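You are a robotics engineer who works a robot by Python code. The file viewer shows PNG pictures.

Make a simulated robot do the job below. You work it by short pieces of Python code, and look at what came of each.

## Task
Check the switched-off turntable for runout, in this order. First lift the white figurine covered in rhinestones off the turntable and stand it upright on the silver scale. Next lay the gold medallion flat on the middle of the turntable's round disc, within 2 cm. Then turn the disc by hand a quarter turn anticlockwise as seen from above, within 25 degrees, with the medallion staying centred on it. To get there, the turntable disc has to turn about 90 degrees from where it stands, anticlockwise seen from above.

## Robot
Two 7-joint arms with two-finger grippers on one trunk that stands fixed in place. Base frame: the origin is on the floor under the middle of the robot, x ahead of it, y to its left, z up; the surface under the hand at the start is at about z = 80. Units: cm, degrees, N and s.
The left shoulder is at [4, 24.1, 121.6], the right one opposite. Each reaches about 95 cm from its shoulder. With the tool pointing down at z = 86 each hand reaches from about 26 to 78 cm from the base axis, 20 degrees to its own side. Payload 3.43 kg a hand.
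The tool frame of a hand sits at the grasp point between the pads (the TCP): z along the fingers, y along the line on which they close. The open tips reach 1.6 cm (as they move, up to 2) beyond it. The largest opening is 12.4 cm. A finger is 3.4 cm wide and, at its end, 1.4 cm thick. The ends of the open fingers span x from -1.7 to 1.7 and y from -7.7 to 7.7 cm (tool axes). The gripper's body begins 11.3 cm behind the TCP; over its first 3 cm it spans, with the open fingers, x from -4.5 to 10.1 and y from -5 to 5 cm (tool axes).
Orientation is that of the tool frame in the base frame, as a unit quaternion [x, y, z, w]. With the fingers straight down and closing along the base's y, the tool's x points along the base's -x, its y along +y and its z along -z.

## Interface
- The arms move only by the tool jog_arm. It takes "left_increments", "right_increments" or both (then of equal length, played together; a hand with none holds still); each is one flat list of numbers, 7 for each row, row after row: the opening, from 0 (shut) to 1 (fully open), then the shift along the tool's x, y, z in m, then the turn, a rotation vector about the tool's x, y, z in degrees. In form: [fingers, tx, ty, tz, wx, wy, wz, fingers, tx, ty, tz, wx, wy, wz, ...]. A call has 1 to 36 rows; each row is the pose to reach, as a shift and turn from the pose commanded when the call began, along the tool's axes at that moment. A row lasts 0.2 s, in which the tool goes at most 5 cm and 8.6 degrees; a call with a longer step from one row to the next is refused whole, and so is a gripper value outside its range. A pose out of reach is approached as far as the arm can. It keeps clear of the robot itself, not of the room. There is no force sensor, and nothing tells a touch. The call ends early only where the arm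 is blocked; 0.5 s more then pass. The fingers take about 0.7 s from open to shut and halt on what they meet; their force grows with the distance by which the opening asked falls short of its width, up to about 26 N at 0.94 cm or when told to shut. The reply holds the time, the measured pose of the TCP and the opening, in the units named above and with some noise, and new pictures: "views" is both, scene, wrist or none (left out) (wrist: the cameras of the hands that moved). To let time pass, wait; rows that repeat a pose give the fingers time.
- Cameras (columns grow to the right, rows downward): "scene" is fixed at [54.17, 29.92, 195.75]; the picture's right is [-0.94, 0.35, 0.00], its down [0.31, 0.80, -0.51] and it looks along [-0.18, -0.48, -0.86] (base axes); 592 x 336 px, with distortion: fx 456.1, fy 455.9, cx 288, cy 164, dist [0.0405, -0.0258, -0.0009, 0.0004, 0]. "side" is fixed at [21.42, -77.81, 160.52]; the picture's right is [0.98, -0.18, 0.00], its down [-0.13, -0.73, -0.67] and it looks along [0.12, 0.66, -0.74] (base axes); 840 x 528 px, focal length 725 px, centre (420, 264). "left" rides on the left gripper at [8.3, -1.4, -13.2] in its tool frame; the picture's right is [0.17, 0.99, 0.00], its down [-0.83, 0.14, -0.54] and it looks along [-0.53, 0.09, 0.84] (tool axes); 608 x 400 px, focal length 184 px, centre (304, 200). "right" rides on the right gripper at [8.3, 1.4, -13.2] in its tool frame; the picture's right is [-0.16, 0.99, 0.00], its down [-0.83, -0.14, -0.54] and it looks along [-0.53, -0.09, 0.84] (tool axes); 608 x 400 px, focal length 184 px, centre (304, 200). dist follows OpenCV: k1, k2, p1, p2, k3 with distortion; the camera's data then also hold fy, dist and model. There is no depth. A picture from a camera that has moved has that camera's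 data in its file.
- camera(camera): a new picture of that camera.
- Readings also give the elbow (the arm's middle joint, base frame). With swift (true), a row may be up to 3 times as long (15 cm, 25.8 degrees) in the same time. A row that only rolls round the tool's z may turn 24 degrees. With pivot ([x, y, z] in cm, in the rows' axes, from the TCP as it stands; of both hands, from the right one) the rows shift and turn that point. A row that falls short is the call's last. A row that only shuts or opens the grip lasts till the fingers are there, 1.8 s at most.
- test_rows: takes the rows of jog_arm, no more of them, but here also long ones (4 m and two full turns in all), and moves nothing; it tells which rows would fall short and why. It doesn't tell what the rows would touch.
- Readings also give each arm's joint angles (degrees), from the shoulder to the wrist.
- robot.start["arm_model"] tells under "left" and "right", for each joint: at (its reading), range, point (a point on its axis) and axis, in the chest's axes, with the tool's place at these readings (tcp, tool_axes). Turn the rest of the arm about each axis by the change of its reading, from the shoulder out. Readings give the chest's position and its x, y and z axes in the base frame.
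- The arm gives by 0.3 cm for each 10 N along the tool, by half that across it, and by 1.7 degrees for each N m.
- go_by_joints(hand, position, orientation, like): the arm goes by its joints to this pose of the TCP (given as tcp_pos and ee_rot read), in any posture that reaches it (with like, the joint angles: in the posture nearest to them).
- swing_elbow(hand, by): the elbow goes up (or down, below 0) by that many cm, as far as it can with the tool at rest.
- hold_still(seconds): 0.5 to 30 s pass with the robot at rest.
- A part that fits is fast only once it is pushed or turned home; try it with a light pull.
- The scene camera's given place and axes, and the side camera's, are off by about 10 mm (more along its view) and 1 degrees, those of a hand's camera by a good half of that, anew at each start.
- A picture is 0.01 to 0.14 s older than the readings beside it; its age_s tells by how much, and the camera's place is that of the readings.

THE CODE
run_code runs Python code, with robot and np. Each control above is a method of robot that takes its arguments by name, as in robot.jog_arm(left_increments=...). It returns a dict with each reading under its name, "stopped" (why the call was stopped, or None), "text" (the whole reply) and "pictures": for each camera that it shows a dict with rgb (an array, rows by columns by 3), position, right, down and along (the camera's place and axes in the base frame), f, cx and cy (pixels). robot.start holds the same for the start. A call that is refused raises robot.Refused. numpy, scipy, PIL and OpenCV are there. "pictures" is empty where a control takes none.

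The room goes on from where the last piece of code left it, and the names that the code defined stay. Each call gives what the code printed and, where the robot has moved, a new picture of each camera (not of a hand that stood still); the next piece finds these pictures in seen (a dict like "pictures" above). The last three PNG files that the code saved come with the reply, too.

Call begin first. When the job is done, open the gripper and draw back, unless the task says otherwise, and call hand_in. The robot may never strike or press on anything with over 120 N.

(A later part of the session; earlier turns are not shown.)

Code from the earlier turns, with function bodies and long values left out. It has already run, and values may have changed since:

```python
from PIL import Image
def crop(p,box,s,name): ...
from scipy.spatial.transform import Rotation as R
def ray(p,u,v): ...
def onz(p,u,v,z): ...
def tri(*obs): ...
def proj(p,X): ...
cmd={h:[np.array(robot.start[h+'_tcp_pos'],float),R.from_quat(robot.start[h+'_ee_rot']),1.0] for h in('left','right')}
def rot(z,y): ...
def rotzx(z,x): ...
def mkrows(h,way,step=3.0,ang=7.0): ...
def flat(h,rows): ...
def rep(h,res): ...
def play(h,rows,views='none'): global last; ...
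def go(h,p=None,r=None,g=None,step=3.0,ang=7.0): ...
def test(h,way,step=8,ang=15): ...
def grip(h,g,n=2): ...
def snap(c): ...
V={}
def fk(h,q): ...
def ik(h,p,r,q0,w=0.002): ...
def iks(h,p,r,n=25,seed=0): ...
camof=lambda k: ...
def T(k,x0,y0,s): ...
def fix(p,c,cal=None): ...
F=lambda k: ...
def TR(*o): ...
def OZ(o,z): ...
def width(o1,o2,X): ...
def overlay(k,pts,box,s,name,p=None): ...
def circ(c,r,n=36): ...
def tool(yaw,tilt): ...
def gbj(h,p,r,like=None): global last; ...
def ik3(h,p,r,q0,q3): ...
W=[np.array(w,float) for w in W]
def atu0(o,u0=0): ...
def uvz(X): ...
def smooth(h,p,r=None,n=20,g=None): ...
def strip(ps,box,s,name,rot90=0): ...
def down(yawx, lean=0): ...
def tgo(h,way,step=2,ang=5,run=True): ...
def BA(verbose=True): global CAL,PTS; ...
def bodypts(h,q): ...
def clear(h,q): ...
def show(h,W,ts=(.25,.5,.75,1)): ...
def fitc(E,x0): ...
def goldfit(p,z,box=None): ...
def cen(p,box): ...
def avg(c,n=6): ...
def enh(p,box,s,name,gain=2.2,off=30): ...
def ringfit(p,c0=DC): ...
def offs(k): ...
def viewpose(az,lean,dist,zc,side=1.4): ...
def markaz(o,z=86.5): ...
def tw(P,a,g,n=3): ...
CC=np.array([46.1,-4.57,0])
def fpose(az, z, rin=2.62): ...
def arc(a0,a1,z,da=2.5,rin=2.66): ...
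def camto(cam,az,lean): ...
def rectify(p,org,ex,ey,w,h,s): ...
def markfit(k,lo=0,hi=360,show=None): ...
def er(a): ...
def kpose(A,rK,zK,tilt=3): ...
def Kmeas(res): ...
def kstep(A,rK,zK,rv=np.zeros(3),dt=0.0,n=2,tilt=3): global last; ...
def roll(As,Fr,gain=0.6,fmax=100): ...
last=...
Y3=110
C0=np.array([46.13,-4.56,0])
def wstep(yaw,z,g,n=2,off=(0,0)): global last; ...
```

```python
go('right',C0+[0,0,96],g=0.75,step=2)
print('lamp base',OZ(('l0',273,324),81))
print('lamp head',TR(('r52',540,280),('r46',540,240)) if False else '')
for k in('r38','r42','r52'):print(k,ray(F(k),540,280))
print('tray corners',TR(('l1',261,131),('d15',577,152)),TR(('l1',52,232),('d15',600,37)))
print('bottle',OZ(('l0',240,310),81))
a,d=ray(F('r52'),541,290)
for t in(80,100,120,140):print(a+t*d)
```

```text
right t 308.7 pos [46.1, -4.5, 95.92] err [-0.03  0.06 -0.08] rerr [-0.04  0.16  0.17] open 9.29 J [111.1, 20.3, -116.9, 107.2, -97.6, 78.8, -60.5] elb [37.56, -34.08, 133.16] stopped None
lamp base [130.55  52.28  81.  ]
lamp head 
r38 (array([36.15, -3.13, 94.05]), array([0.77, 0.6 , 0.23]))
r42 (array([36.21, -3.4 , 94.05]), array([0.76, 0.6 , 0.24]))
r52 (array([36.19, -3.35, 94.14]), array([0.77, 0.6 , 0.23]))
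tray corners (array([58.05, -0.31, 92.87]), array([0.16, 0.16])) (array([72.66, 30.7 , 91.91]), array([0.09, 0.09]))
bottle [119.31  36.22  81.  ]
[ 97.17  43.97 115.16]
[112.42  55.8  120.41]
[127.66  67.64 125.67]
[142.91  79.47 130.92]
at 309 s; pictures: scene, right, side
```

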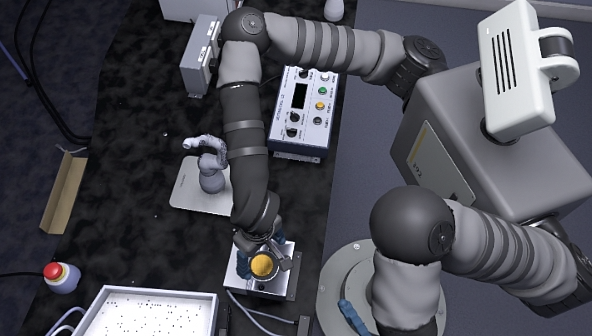

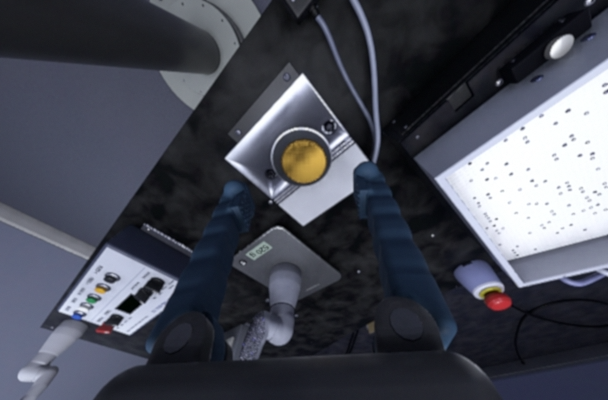

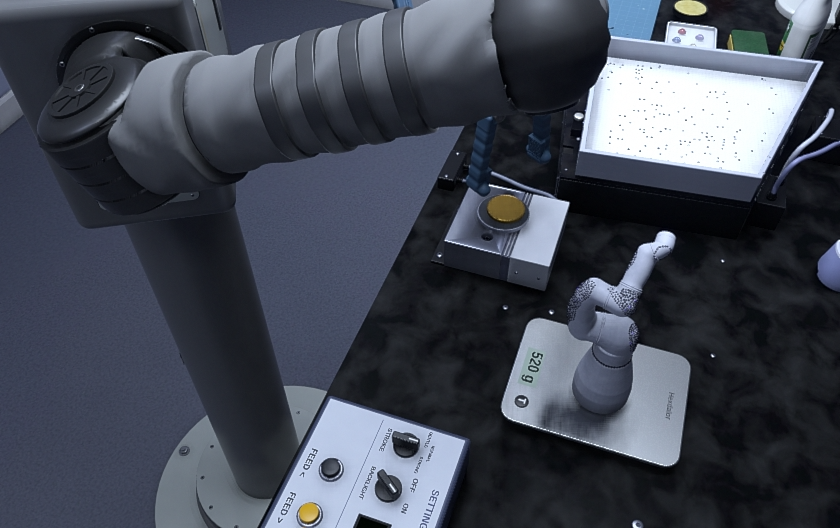

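```python
for w in W[:-1]:
    p,r,pts=fk('left',w);p2,r2,_=fk('right',w);print(p.round(0),r.apply([0,0,1]),r.apply([1,0,0]),'|',p2.round(0),r2.apply([1,0,0]))
LS=np.array([-0.97,0,1.25])
def lpose(phi,zs=86.8,back=0.0,lam=75):
    r=tool(phi+180,90-lam);S_=CC+[0,0,zs]+er(phi)*back
    return S_-r.apply(LS),r
for phi in(90,115,140):
    print(phi,lpose(phi)[0]);iks('left',*lpose(phi),n=6)
tgo('left',[([50,35,122],tool(-50,25),None),([68,50,134],tool(-25,20),None)],step=3,run=False)
```

```text
[ 68.  50. 134.] [ 0.85 -0.4  -0.34] [ 0.31 -0.14  0.94] | [ 68. -50. 134.] [0.31 0.14 0.94]
[ 67.  70. 134.] [ 0.84  0.42 -0.36] [ 0.55 -0.59  0.6 ] | [ 67. -70. 134.] [0.55 0.59 0.6 ]
[ 56.  82. 144.] [0.35 0.93 0.08] [ 0.9  -0.31 -0.3 ] | [ 56. -82. 144.] [ 0.9   0.31 -0.3 ]
[ 47.  70. 168.] [0.08 0.43 0.9 ] [ 0.49  0.77 -0.41] | [ 47. -70. 168.] [ 0.49 -0.77 -0.41]
[ 64.  37. 154.] [ 0.54 -0.62  0.57] [0.15 0.74 0.66] | [ 64. -37. 154.] [ 0.15 -0.74  0.66]
[ 65.  33. 123.] [ 0.58 -0.78 -0.23] [0.4  0.03 0.92] | [ 64. -33. 123.] [ 0.4  -0.03  0.92]
90 [46.1  -3.61 88.06]
45 [ 34.  36. -57.  99. -78.  50. -87.] elb [23. 44. 97.] wr [46. 20. 94.]
45 [  61.   42.  -96.   99.  -27.   30. -113.] elb [ 30.  46. 107.] wr [46. 20. 94.]
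45 [ 51.  42. -82.  99. -48.  35. -99.] elb [ 27.  46. 103.] wr [46. 20. 94.]
45 [ 44.  40. -72.  99. -61.  40. -92.] elb [ 25.  46. 101.] wr [46. 20. 94.]
28 [ 41.  39. -67.  99. 136. -43. 112.] elb [25. 45. 99.] wr [46. 20. 94.]
115 [45.7  -3.7  88.06]
28 [  17.   37.  -50.  116. -127.   28.  -31.] elb [15. 44. 93.] wr [36. 18. 94.]
28 [  13.   34.  -44.  116. -126.   33.  -38.] elb [14. 43. 91.] wr [36. 18. 94.]
27 [  44.   45.  -83.  117.    3.  -11. -126.] elb [ 24.  48. 102.] wr [36. 18. 94.]
26 [  75.   40. -121.  117.  111.   30.  120.] elb [ 32.  46. 112.] wr [36. 18. 94.]
20 [  79.   38. -127.  117.  -54.  -35.  -39.] elb [ 34.  45. 114.] wr [36. 18. 94.]
140 [45.37 -3.96 88.06]
19 [  55.   36. -106.  125.  128.   65.   76.] elb [ 29.  44. 103.] wr [27. 11. 94.]
19 [  26.   37.  -74.  125.  -13.  -50. -103.] elb [19. 44. 94.] wr [27. 11. 94.]
19 [  12.   31.  -58.  125.   -5.  -44. -124.] elb [13. 41. 90.] wr [27. 11. 94.]
19 [ 29.  37. -78. 125. -14. -51. -98.] elb [20. 44. 95.] wr [27. 11. 94.]
0 [ -20.  -13.  -16.  125. -164.   55.  -62.] elb [-5. 15. 87.] wr [27. 11. 94.]
ok
at 309 s; pictures: scene, side
```

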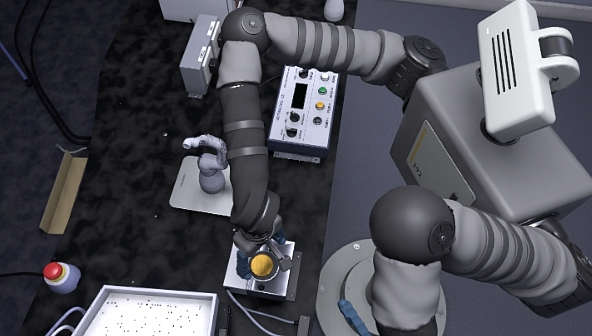

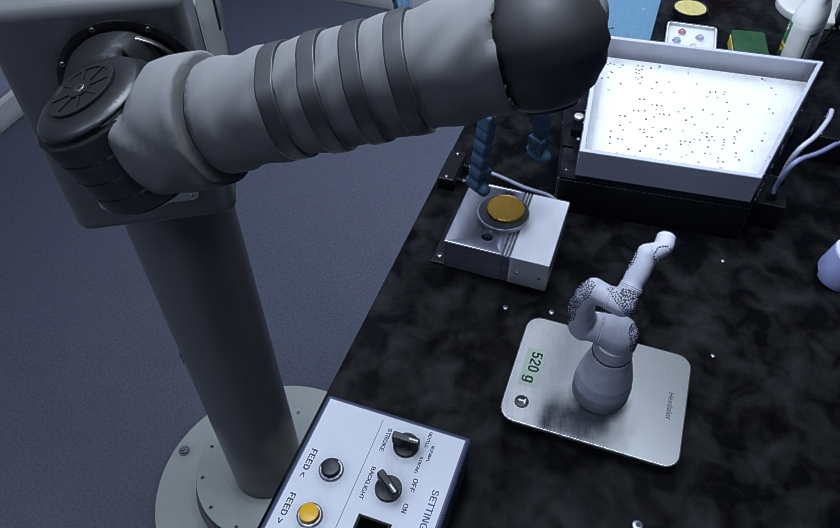

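```python
tgo('left',[([50,35,122],tool(-50,25),None),([68,50,134],tool(-25,20),None)],step=3)
for w in W[1:4]:
    p,r,_=fk('left',w);res=gbj('left',p,r,w)
    if res['stopped']:raise RuntimeError
if last['left_joint angles'][2]>50:
    res=robot.swing_elbow(hand='left',by=-30);last=res;rep('left',res)
for w in W[4:-1]:
    p,r,_=fk('left',w);res=gbj('left',p,r,w)
    if res['stopped'] or np.abs(np.array(res['left_joint angles'])-w).max()>45: break
```

```text
left t 312.7 pos [67.88, 49.94, 134.05] err [-0.12 -0.06  0.05] rerr [ 0.13 -0.01 -0.14] open 12.39 J [139.0, 8.4, 123.2, 74.0, -49.2, -96.3, 108.4] elb [28.76, 32.41, 147.3] stopped None
left t 314.2 pos [67.51, 69.96, 133.7] err [ 0.09 -0.08 -0.03] rerr [-0.25  0.04 -0.21] open 12.39 J [125.3, 2.9, 103.1, 73.9, -49.0, -56.2, 70.9] elb [34.34, 29.04, 141.95] stopped None
left t 316.6 pos [55.81, 82.4, 144.07] err [-0.07 -0.03  0.06] rerr [-0.12  0.1  -0.02] open 12.39 J [132.6, 5.1, 114.4, 74.0, -125.1, 16.5, 50.4] elb [31.83, 30.14, 145.09] stopped None
left t 318.8 pos [47.43, 69.72, 168.02] err [ 0.02 -0.11 -0.04] rerr [-0.05  0.21 -0.03] open 12.39 J [131.0, 2.3, 104.6, 74.4, -151.6, 78.0, -11.9] elb [31.87, 28.89, 144.76] stopped None
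left t 321.3 pos [47.38, 69.86, 168.07] err [-0.03  0.03  0.01] rerr [-0.05  0.21 -0.03] open 12.39 J [83.6, 21.8, 32.5, 74.3, -51.7, 12.6, 5.7] elb [37.55, 39.05, 120.35] stopped None
left t 323.2 pos [64.25, 36.8, 154.1] err [ 0.11 -0.07 -0.04] rerr [-0.11 -0.05  0.24] open 12.39 J [67.7, 45.3, -10.4, 80.4, -63.9, 44.0, -20.3] elb [29.26, 49.63, 114.62] stopped None
left t 325.1 pos [64.45, 33.3, 122.66] err [-0.06 -0.01  0.03] rerr [ 0.04 -0.03 -0.17] open 12.39 J [66.9, 68.8, -48.1, 88.0, -62.9, 58.9, -45.9] elb [18.83, 57.29, 117.37] stopped None
at 325 s; pictures: scene, left, side
```

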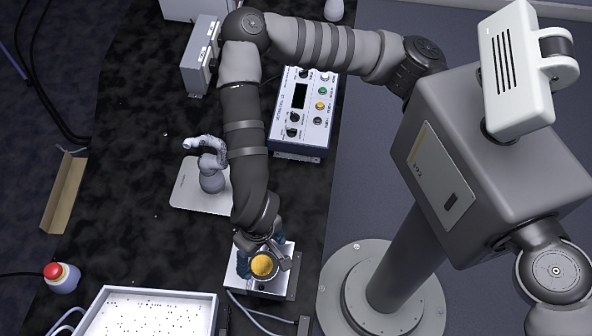

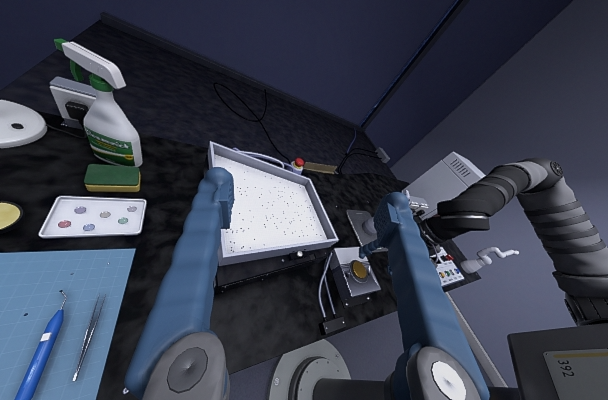

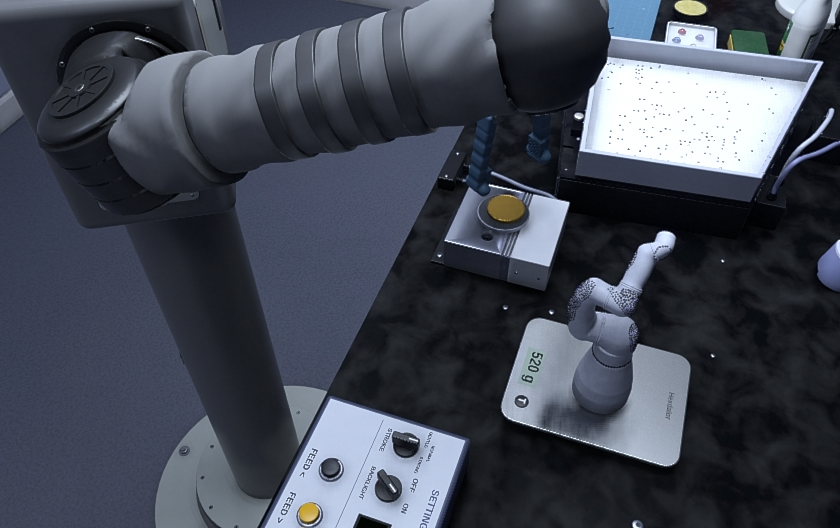

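```python
PH=100
pl,rl=lpose(PH,92,13)
ok=tgo('left',[([48,20,108],tool(-70,20),0.85),(pl,rl,None)],step=2.5,ang=6)
if ok:
    tgo('right',[(C0+[0,0,94],down(PH-90,0),0.74),(C0+[0,0,88.6],None,None)],step=1.5,ang=7)
    V['l53']=snap('left')
    tgo('left',[(*lpose(PH,88.5,7),None),(*lpose(PH,88,0),None),(*lpose(PH,86.8,0),None)],step=1,run=False)
```

```text
left t 329.5 pos [43.67, 9.04, 93.25] err [-0.01 -0.13 -0.01] rerr [ 0.06 -0.01  0.24] open 10.5 J [31.0, 61.5, -56.4, 115.7, -57.2, 37.1, -89.5] elb [15.87, 55.0, 105.38] stopped None
right t 333.9 pos [46.18, -4.43, 88.68] err [0.05 0.13 0.08] rerr [ 0.21  0.25 -0.02] open 9.21 J [99.8, 20.7, -115.4, 105.6, -108.6, 78.6, 49.8] elb [38.76, -34.31, 126.2] stopped None
ok
at 334 s; pictures: scene, right, left, side
```

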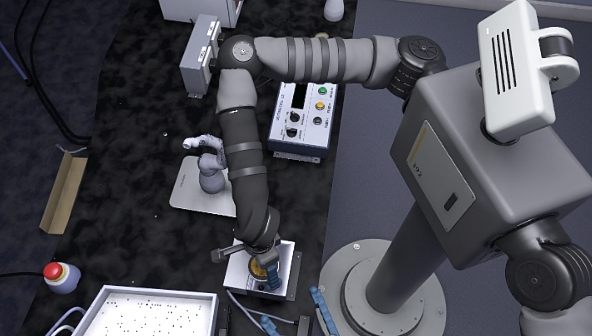

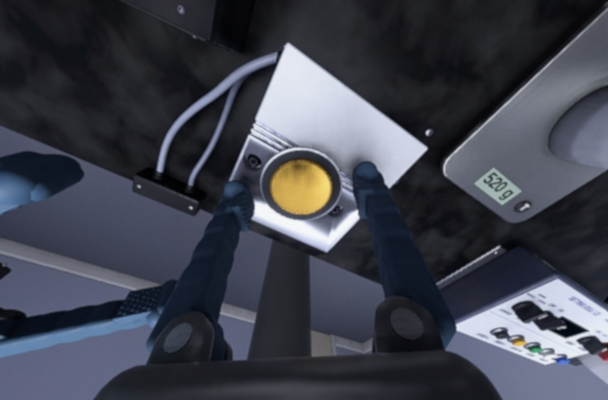

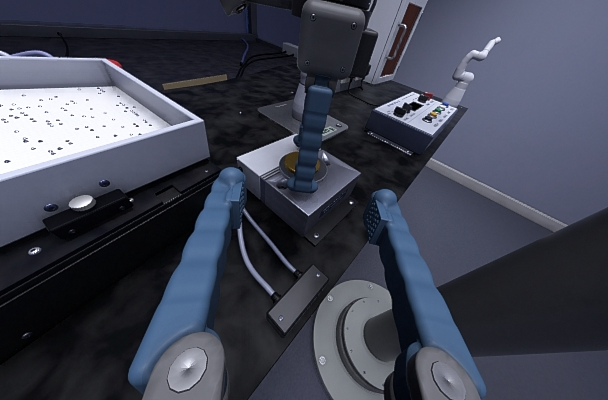

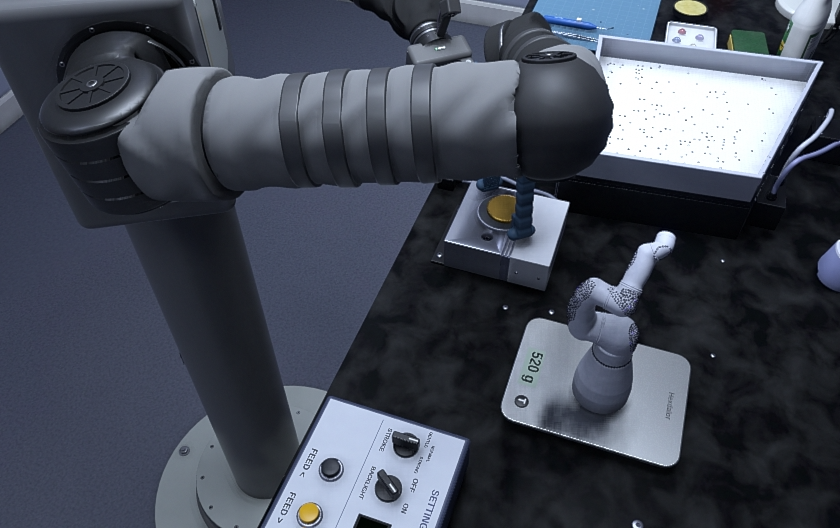

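```python
tgo('left',[(*lpose(PH,88.5,7),0.78),(*lpose(PH,88,3),None)],step=1)
V['l54']=snap('left');V['r54']=snap('right');V['s54']=snap('scene')
crop(V['s54'],(200,210,330,336),7,'a.png');crop(V['l54'],(200,100,420,300),4,'b.png')
```

```text
left t 336.7 pos [45.41, -0.85, 89.37] err [-0.   -0.18  0.11] rerr [0.05 0.12 0.14] open 9.69 J [38.7, 47.4, -68.8, 109.8, -67.5, 26.8, -77.4] elb [21.41, 49.03, 100.91] stopped None
at 337 s; pictures: scene, left, side, a.png, b.png
```

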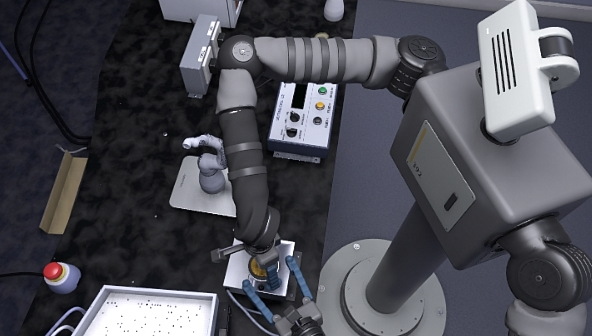

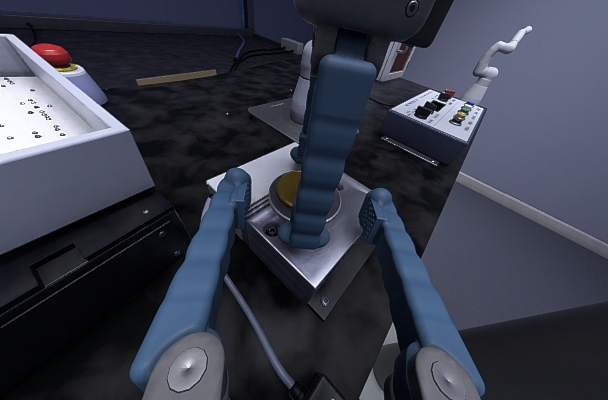

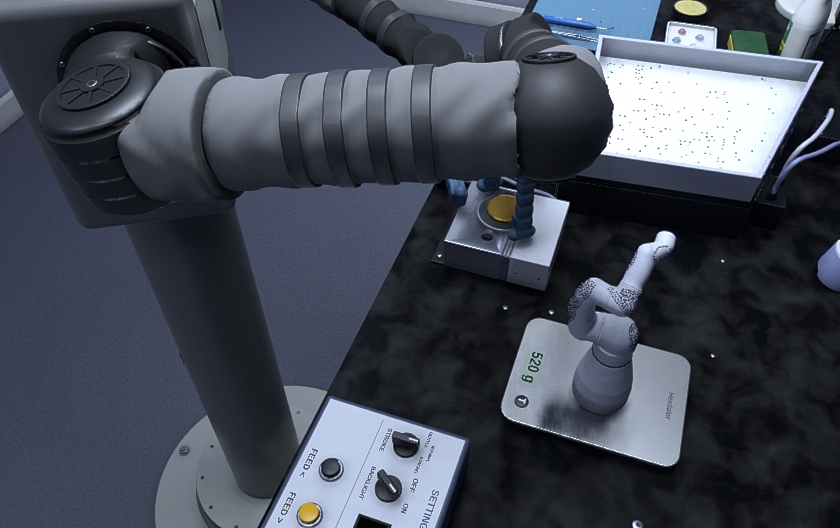

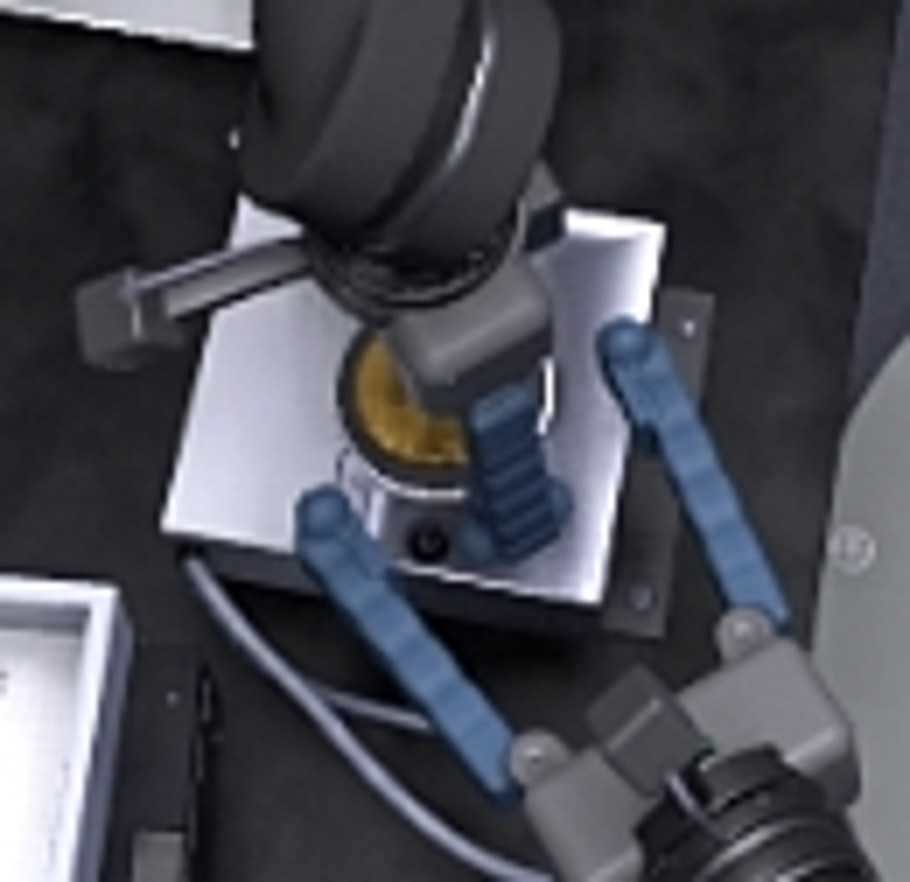

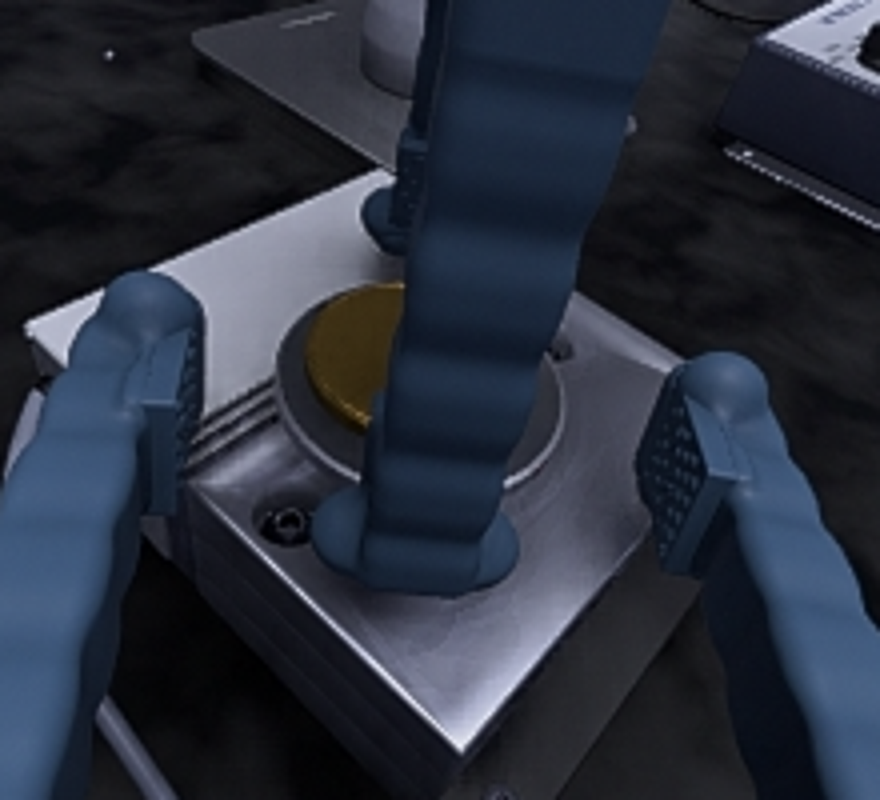

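```python
tgo('left',[(*lpose(PH,87.5,0),0.75)],step=0.7)
for z in(87.1,86.9,86.75,86.6,86.45,86.3):
    p_,r_=lpose(PH,z);res=play('left',[(p_,r_,0.75)]*2)
    Sm=np.array(res['left_tcp_pos'])+R.from_quat(res['left_ee_rot']).apply(LS);print(z,Sm)
    if Sm[2]-z>0.2:break
V['l55']=snap('left');V['r55']=snap('right');V['s55']=snap('scene')
crop(V['r55'],(200,100,400,280),4,'a.png');crop(V['l55'],(200,120,420,320),4,'b.png')
```

```text
left t 338.2 pos [45.83, -3.68, 88.79] err [-0.1  -0.05  0.03] rerr [0.05 0.12 0.14] open 9.24 J [41.1, 43.4, -72.0, 107.8, -70.6, 24.0, -72.9] elb [23.5, 46.93, 100.6] stopped None
left t 338.8 pos [45.87, -3.68, 88.36] err [-0.06 -0.05 -0.  ] rerr [-0.06 -0.01  0.13] open 9.24 J [40.5, 43.0, -71.6, 107.2, -70.3, 24.3, -73.9] elb [23.34, 46.98, 100.22] stopped None
87.1 [46.04 -4.62 87.1 ]
left t 339.6 pos [46.01, -3.79, 88.17] err [ 0.08 -0.16  0.01] rerr [0.05 0.12 0.14] open 9.24 J [40.3, 42.9, -71.5, 106.9, -70.2, 24.4, -74.3] elb [23.5, 46.89, 100.31] stopped None
86.9 [46.18 -4.73 86.91]
left t 340.1 pos [45.95, -3.66, 88.12] err [ 0.02 -0.03  0.11] rerr [0.05 0.12 0.14] open 9.24 J [40.0, 42.9, -71.3, 106.8, -70.0, 24.7, -74.8] elb [23.29, 47.21, 100.15] stopped None
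86.75 [46.12 -4.6  86.86]
left t 340.9 pos [46.02, -3.64, 87.91] err [ 0.09 -0.01  0.05] rerr [0.05 0.02 0.01] open 9.24 J [39.9, 42.8, -71.2, 106.6, -70.0, 24.6, -75.0] elb [23.29, 47.05, 100.18] stopped None
86.6 [46.19 -4.58 86.65]
left t 341.3 pos [46.02, -3.64, 87.91] err [ 0.09 -0.01  0.2 ] rerr [-0.13  0.05  0.07] open 9.24 J [39.7, 42.7, -71.0, 106.6, -69.8, 24.7, -75.3] elb [23.07, 46.85, 99.89] stopped None
86.45 [46.19 -4.58 86.65]
at 341 s; pictures: scene, left, side, a.png, b.png
```

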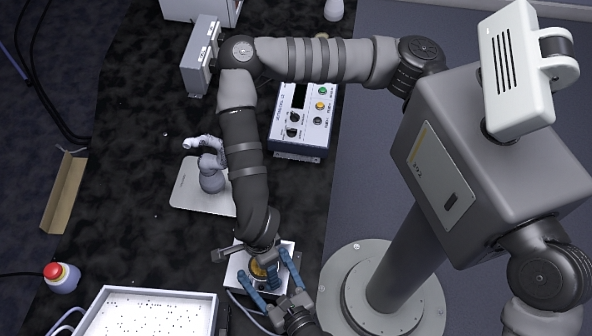

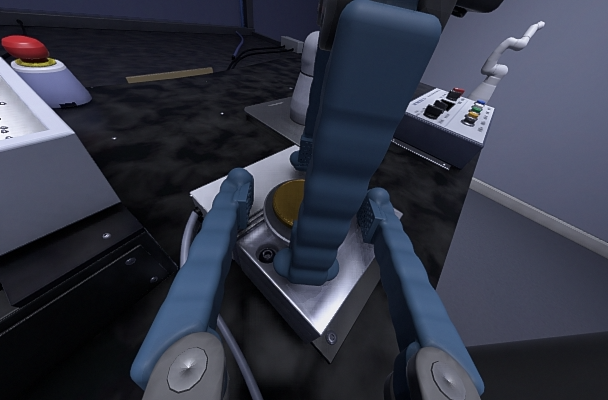

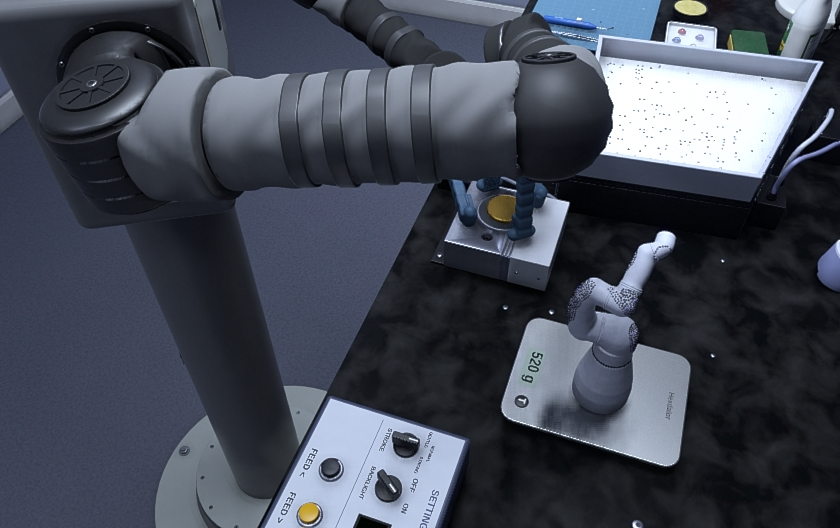

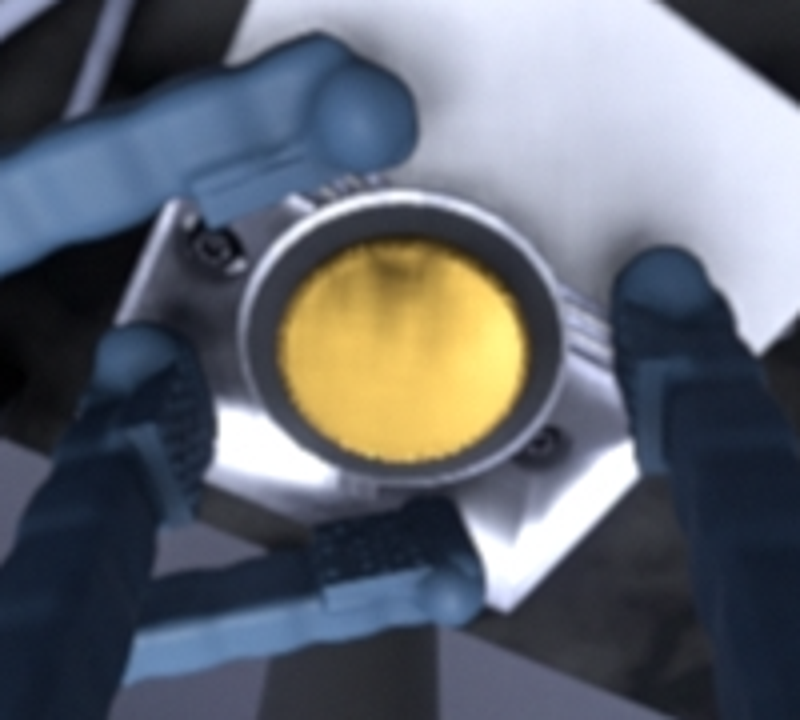

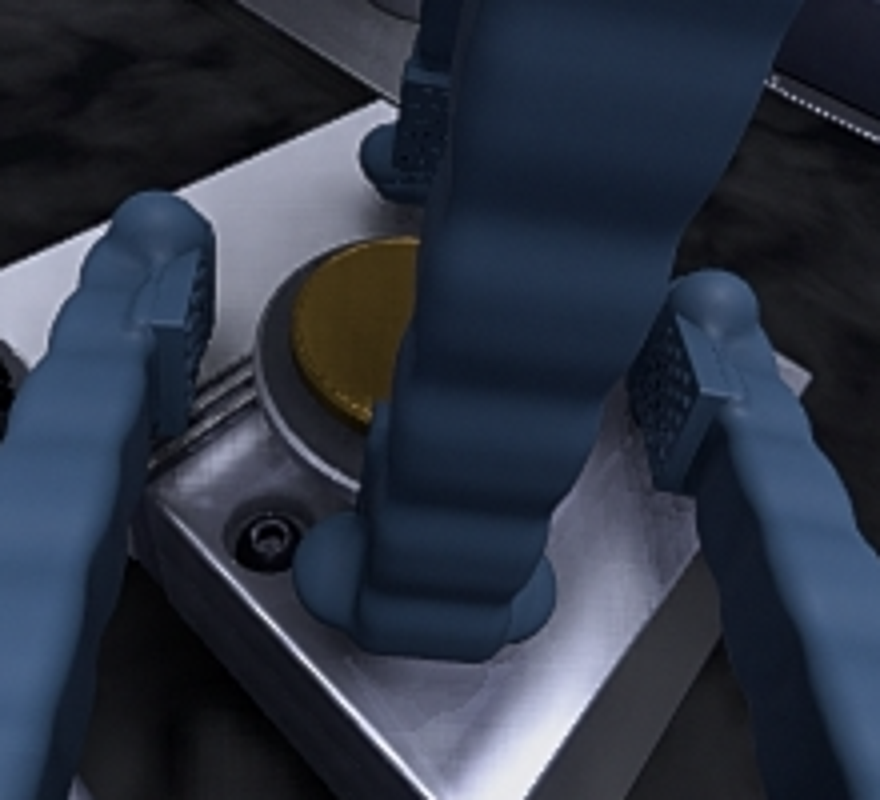

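```python
import inspect, time
for c in ['side','scene','right']:
    p=snap(c); im=Image.fromarray(np.asarray(p['rgb']).astype(np.uint8)); 
    if c!='side': im=im.resize((im.width*2,im.height*2),Image.BICUBIC)
    im.save(f'/tmp/now_{c}.png')
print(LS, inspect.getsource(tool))
```

```text
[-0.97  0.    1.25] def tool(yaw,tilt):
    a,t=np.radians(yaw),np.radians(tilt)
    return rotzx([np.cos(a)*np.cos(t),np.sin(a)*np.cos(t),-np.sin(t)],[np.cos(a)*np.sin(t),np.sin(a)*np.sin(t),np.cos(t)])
at 341 s; pictures: now_side.png, now_scene.png, now_right.png
```

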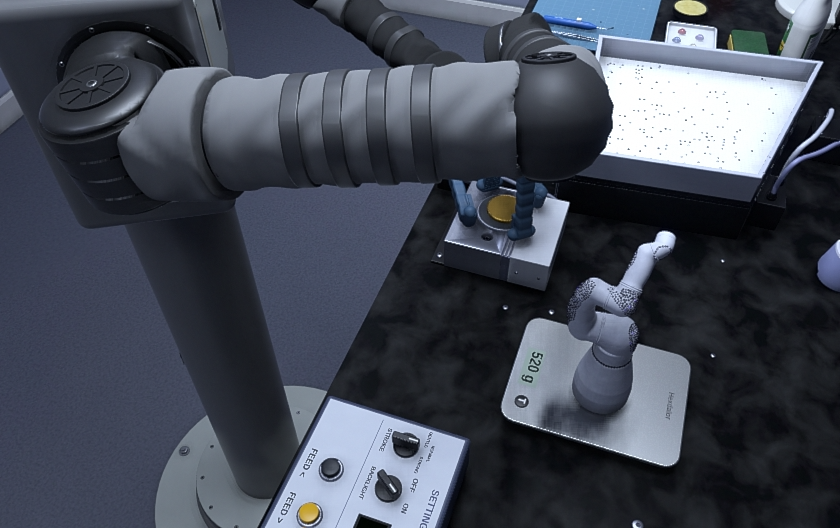

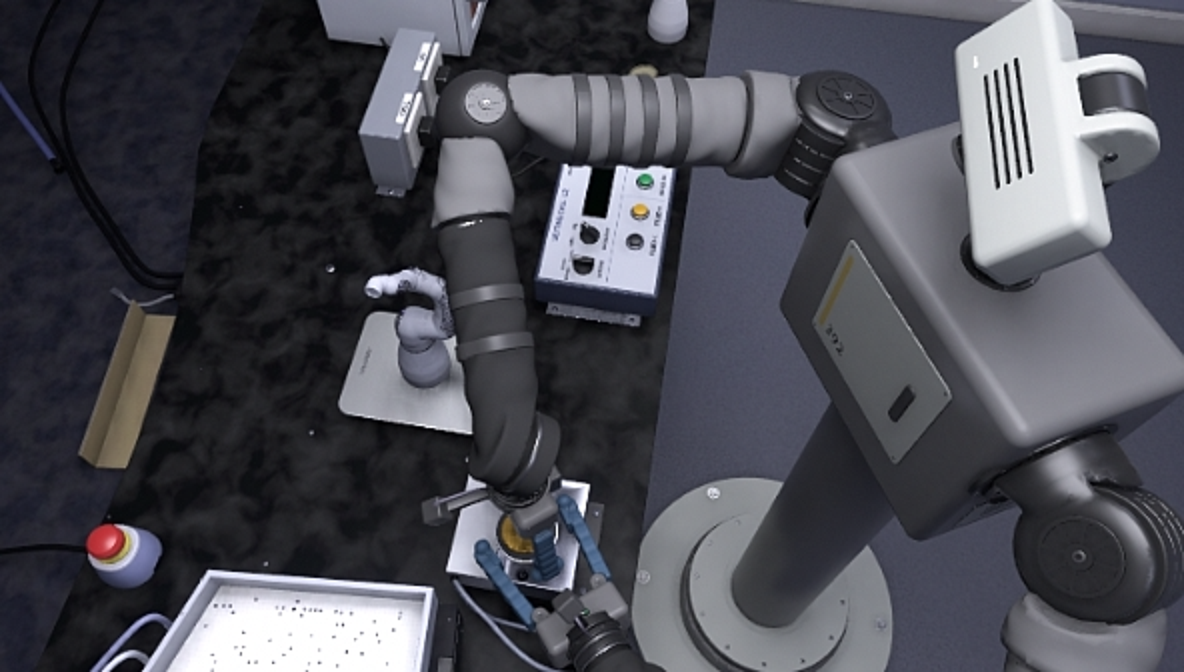

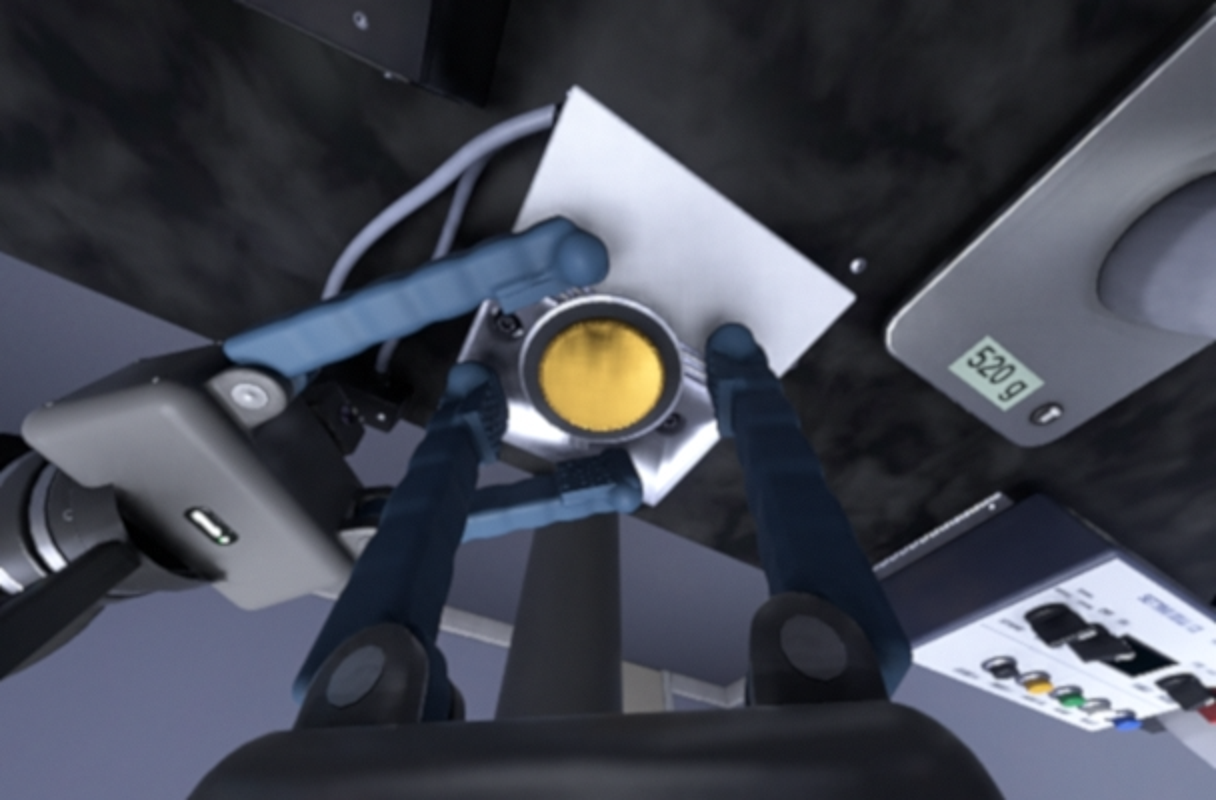

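```python
for k,p in V.items():
    try:
        pos=np.array(p['position']); d=np.array([46.1,-4.57,86.9])-pos
        z=d@p['along'];u=p['cx']+p['f']*(d@p['right'])/z;v=p['cy']+p['f']*(d@p['down'])/z
        print(k,pos.round(1),'dist %.1f'%np.linalg.norm(d),'uv %.0f %.0f'%(u,v),'px/cm %.1f'%(p['f']/z))
    except Exception as e: print(k,e)
import os
print(sorted(os.listdir('/tmp'))[:200]); print(os.getcwd(), sorted(os.listdir('.'))[:200])
```

```text
r1 [ 47.6 -31.9 127.2] dist 48.8 uv 283 136 px/cm 4.0
r2 [ 44.2 -32.1 114. ] dist 38.7 uv 286 189 px/cm 4.8
s2 [ 54.2  29.9 195.8] dist 114.5 uv 269 267 px/cm 4.1
l1 [ 40.7  25.3 121.7] dist 46.2 uv 315 158 px/cm 4.1
S [ 54.2  29.9 195.8] dist 114.5 uv 269 267 px/cm 4.1
D [ 21.4 -77.8 160.5] dist 106.7 uv 496 215 px/cm 6.8
r0 [ 39.  -47.8 130.4] dist 61.8 uv 574 -51 px/cm 6.7
l0 [ 26.8  51.6 126.8] dist 71.6 uv 26 137 px/cm 4.7
r3 [ 59.1 -67.3 141.7] dist 84.3 uv 438 137 px/cm -2.8
r4 [ 40.4 -26.7 111.6] dist 33.7 uv 288 183 px/cm 5.5
r5 [ 40.4 -26.7 111.6] dist 33.7 uv 288 183 px/cm 5.5
s5 [ 54.2  29.9 195.8] dist 114.5 uv 269 267 px/cm 4.1
l5 [ 40.8  25.2 121.7] dist 46.1 uv 315 159 px/cm 4.1
r6 [ 40.4 -26.7 111.6] dist 33.7 uv 288 183 px/cm 5.5
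r7 [ 43.4 -20.8 109. ] dist 27.5 uv 286 205 px/cm 6.7
l7 [ 40.8  25.2 121.7] dist 46.1 uv 315 159 px/cm 4.1
r8 [ 45.2 -17.8 107.5] dist 24.5 uv 282 220 px/cm 7.6
r9 [ 46.2 -15.7 106.5] dist 22.6 uv 280 233 px/cm 8.4
l9 [ 40.8  25.2 121.7] dist 46.1 uv 315 159 px/cm 4.1
r10 [ 46.3 -15.7 106.6] dist 22.6 uv 280 234 px/cm 8.4
l10 [ 40.8  25.2 121.7] dist 46.1 uv 315 159 px/cm 4.1
r11 [ 46.3 -15.6 107.7] dist 23.6 uv 283 239 px/cm 8.1
r12 [ 46.2 -15.8 109.7] dist 25.4 uv 286 243 px/cm 7.5
l12 [ 40.8  25.2 121.6] dist 46.1 uv 315 159 px/cm 4.1
s12 [ 54.2  29.9 195.8] dist 114.5 uv 269 267 px/cm 4.1
d12 [ 21.4 -77.8 160.5] dist 106.7 uv 496 215 px/cm 6.8
r13 [ 46.2 -15.9 109.7] dist 25.4 uv 286 243 px/cm 7.5
l13 [ 40.8  25.2 121.6] dist 46.1 uv 315 159 px/cm 4.1
r14 [ 47.1 -13.5 112.2] dist 26.9 uv 289 232 px/cm 7.0
l14 [ 40.8  25.2 121.6] dist 46.1 uv 315 158 px/cm 4.1
r15 [ 48.6 -39.  106.5] dist 39.7 uv 163 135 px/cm 6.1
l15 [ 40.8  25.2 121.6] dist 46.1 uv 315 159 px/cm 4.1
s15 [ 54.2  29.9 195.8] dist 114.5 uv 269 267 px/cm 4.1
d15 [ 21.4 -77.8 160.5] dist 106.7 uv 496 215 px/cm 6.8
r16 [ 42.4 -46.4 110.7] dist 48.3 uv 189 109 px/cm 4.9
r17 [ 39.1 -28.1 112.6] dist 35.5 uv 173 -31 px/cm 9.1
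r18 [ 42.6 -19.  102.4] dist 21.4 uv -105 -327 px/cm 32.3
d18 [ 21.4 -77.8 160.5] dist 106.7 uv 496 215 px/cm 6.8
s18 [ 54.2  29.9 195.8] dist 114.5 uv 269 267 px/cm 4.1
r19 [ 52.   -1.2 116.3] dist 30.1 uv 299 134 px/cm 6.5
r20 [ 52.5   0.3 106.1] dist 20.8 uv 306 168 px/cm 9.0
l20 [ 40.8  25.2 121.7] dist 46.1 uv 315 159 px/cm 4.1
r21 [ 37.6 -21.8  96.8] dist 21.6 uv 1161 1271 px/cm -64.0
d21 [ 21.4 -77.8 160.5] dist 106.7 uv 496 215 px/cm 6.8
r22 [ 35.6 -22.7  94.2] dist 22.2 uv 754 757 px/cm -33.3
l22 [ 40.8  25.2 121.6] dist 46.1 uv 315 159 px/cm 4.1
r23 [ 35.6 -22.9  93.9] dist 22.2 uv 733 719 px/cm -31.4
r24 [ 35.6 -22.9  93.9] dist 22.2 uv 733 720 px/cm -31.5
l24 [ 40.8  25.2 121.7] dist 46.1 uv 315 159 px/cm 4.1
r25 [ 35.5 -22.9  94.2] dist 22.4 uv 750 750 px/cm -32.7
r26 [ 36.6 -22.4  95.5] dist 22.0 uv 946 991 px/cm -47.1
r27 [ 56.   -0.5 102.4] dist 18.8 uv 304 178 px/cm 9.9
l27 [ 40.8  25.2 121.7] dist 46.1 uv 315 159 px/cm 4.1
d27 [ 21.4 -77.8 160.5] dist 106.7 uv 496 215 px/cm 6.8
s27 [ 54.2  29.9 195.8] dist 114.5 uv 269 267 px/cm 4.1
r28 [ 56.   -0.6 100.9] dist 17.5 uv 303 187 px/cm 10.5
d28 [ 21.4 -77.8 160.5] dist 106.7 uv 496 215 px/cm 6.8
r29 [ 54.1  -1.6 106.6] dist 21.4 uv 304 170 px/cm 8.7
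d29 [ 21.4 -77.8 160.5] dist 106.7 uv 496 215 px/cm 6.8
l29 [ 40.8  25.2 121.6] dist 46.1 uv 315 159 px/cm 4.1
r30 [ 35.8   5.  102.4] dist 21.0 uv 310 173 px/cm 8.9
r31 [ 35.8   5.  102.4] dist 21.0 uv 310 173 px/cm 8.9
d31 [ 21.4 -77.8 160.5] dist 106.7 uv 496 215 px/cm 6.8
s31 [ 54.2  29.9 195.8] dist 114.5 uv 269 267 px/cm 4.1
l31 [ 40.8  25.2 121.7] dist 46.1 uv 315 159 px/cm 4.1
r32 [ 43.9   3.5 104.1] dist 19.1 uv 305 178 px/cm 9.7
r33 [ 38.   -7.  104.1] dist 19.1 uv 306 179 px/cm 9.7
r34 [ 44.    3.7 101.2] dist 16.6 uv 302 194 px/cm 11.1
d34 [ 21.4 -77.8 160.5] dist 106.7 uv 496 215 px/cm 6.8
r35 [ 43.9   3.5 101.2] dist 16.6 uv 304 192 px/cm 11.1
d35 [ 21.4 -77.8 160.5] dist 106.7 uv 496 215 px/cm 6.8
r36 [ 40.3   1.6 101.3] dist 16.8 uv 305 193 px/cm 11.0
d36 [ 21.4 -77.8 160.5] dist 106.7 uv 496 215 px/cm 6.8
r37 [ 35.8   5.1 102.5] dist 21.0 uv 310 173 px/cm 8.9
d37 [ 21.4 -77.8 160.5] dist 106.7 uv 496 215 px/cm 6.8
r38 [36.1 -3.5 93.9] dist 12.2 uv 306 113 px/cm 16.7
r39 [ 39.7   0.8 101.8] dist 17.1 uv 303 188 px/cm 10.8
r40 [ 38.1  -1.5 101.8] dist 17.2 uv 303 191 px/cm 10.7
d40 [ 21.4 -77.8 160.5] dist 106.7 uv 496 215 px/cm 6.8
r41 [ 39.6   0.8 101.3] dist 16.7 uv 304 193 px/cm 11.1
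d41 [ 21.4 -77.8 160.5] dist 106.7 uv 496 215 px/cm 6.8
r42 [36.2 -3.8 93.9] dist 12.1 uv 310 110 px/cm 16.9
r43 [ 48.8   3.7 103.3] dist 18.6 uv 291 184 px/cm 10.0
d43 [ 21.4 -77.8 160.5] dist 106.7 uv 496 215 px/cm 6.8
r44 [ 48.6   3.8 102. ] dist 17.4 uv 293 190 px/cm 10.6
d44 [ 21.4 -77.8 160.5] dist 106.7 uv 496 215 px/cm 6.8
r45 [ 44.2   4.2 102. ] dist 17.5 uv 292 194 px/cm 10.5
d45 [ 21.4 -77.8 160.5] dist 106.7 uv 496 215 px/cm 6.8
r46 [30.3  3.4 93. ] dist 18.7 uv 311 169 px/cm 10.0
d47 [ 21.4 -77.8 160.5] dist 106.7 uv 496 215 px/cm 6.8
s47 [ 54.2  29.9 195.8] dist 114.5 uv 269 267 px/cm 4.1
r47 [ 45.2 -21.2 125.7] dist 42.2 uv 216 78 px/cm 5.6
d48 [ 21.4 -77.8 160.5] dist 106.7 uv 496 215 px/cm 6.8
r48 [ 44.6   3.8 101.2] dist 16.6 uv 304 193 px/cm 11.1
d49 [ 21.4 -77.8 160.5] dist 106.7 uv 496 215 px/cm 6.8
r49 [ 43.2   3.4 101.2] dist 16.6 uv 305 193 px/cm 11.1
r50 [ 53.5  -0.4 101.1] dist 16.6 uv 278 196 px/cm 11.2
d50 [ 21.4 -77.8 160.5] dist 106.7 uv 496 215 px/cm 6.8
r51 [ 27.9 -50.2 108. ] dist 53.5 uv -3082 -2101 px/cm 76.6
r52 [36.2 -3.8 94. ] dist 12.2 uv 310 110 px/cm 16.8
l53 [ 43.1  19.9 104.7] dist 30.4 uv 301 162 px/cm 6.2
l54 [ 45.   10.  100.7] dist 20.1 uv 303 187 px/cm 9.2
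r54 [ 54.6  -4.4 101.8] dist 17.2 uv 305 191 px/cm 10.8
s54 [ 54.2  29.9 195.8] dist 114.5 uv 269 267 px/cm 4.1
l55 [45.5  7.1 99.4] dist 17.2 uv 303 200 px/cm 10.7
r55 [ 54.6  -4.4 101.8] dist 17.1 uv 305 191 px/cm 10.8
s55 [ 54.2  29.9 195.8] dist 114.5 uv 269 267 px/cm 4.1
['now_right.png', 'now_scene.png', 'now_side.png']
/workdir/runs/start0 ['.link', '.mark', '.new', '.shown', 'a.png', 'b.png', 'c.png', 'now.json', 'pics', 'printed.txt']
at 341 s; pictures: none, as the robot has not moved
```

```python
def cr(k,hw=7.5,size=600):
    p=V[k];pos=np.array(p['position']); d=np.array([46.1,-4.57,86.5])-pos
    z=d@p['along'];u=p['cx']+p['f']*(d@p['right'])/z;v=p['cy']+p['f']*(d@p['down'])/z
    w=hw*p['f']/z
    im=Image.fromarray(np.clip(np.asarray(p['rgb']),0,255).astype(np.uint8)).crop((int(u-w),int(v-w*0.8),int(u+w),int(v+w*0.8)))
    return im.resize((size,int(size*0.8)),Image.BICUBIC)
def sheet(keys,name,hw=7.5,cols=2,size=700):
    ims=[cr(k,hw,size) for k in keys];rows=(len(ims)+cols-1)//cols
    S_=Image.new('RGB',(cols*size,rows*int(size*0.8)))
    for i,im in enumerate(ims): S_.paste(im,((i%cols)*size,(i//cols)*int(size*0.8)))
    S_.save(name)
sheet(['r38','r52','r46','r31'],'a.png')
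sheet(['r20','r19','d21','d47'],'b.png',hw=10)
sheet(['r13','r14','l53','r29'],'c.png',hw=10)
```

```text
at 341 s; pictures: a.png, b.png, c.png
```

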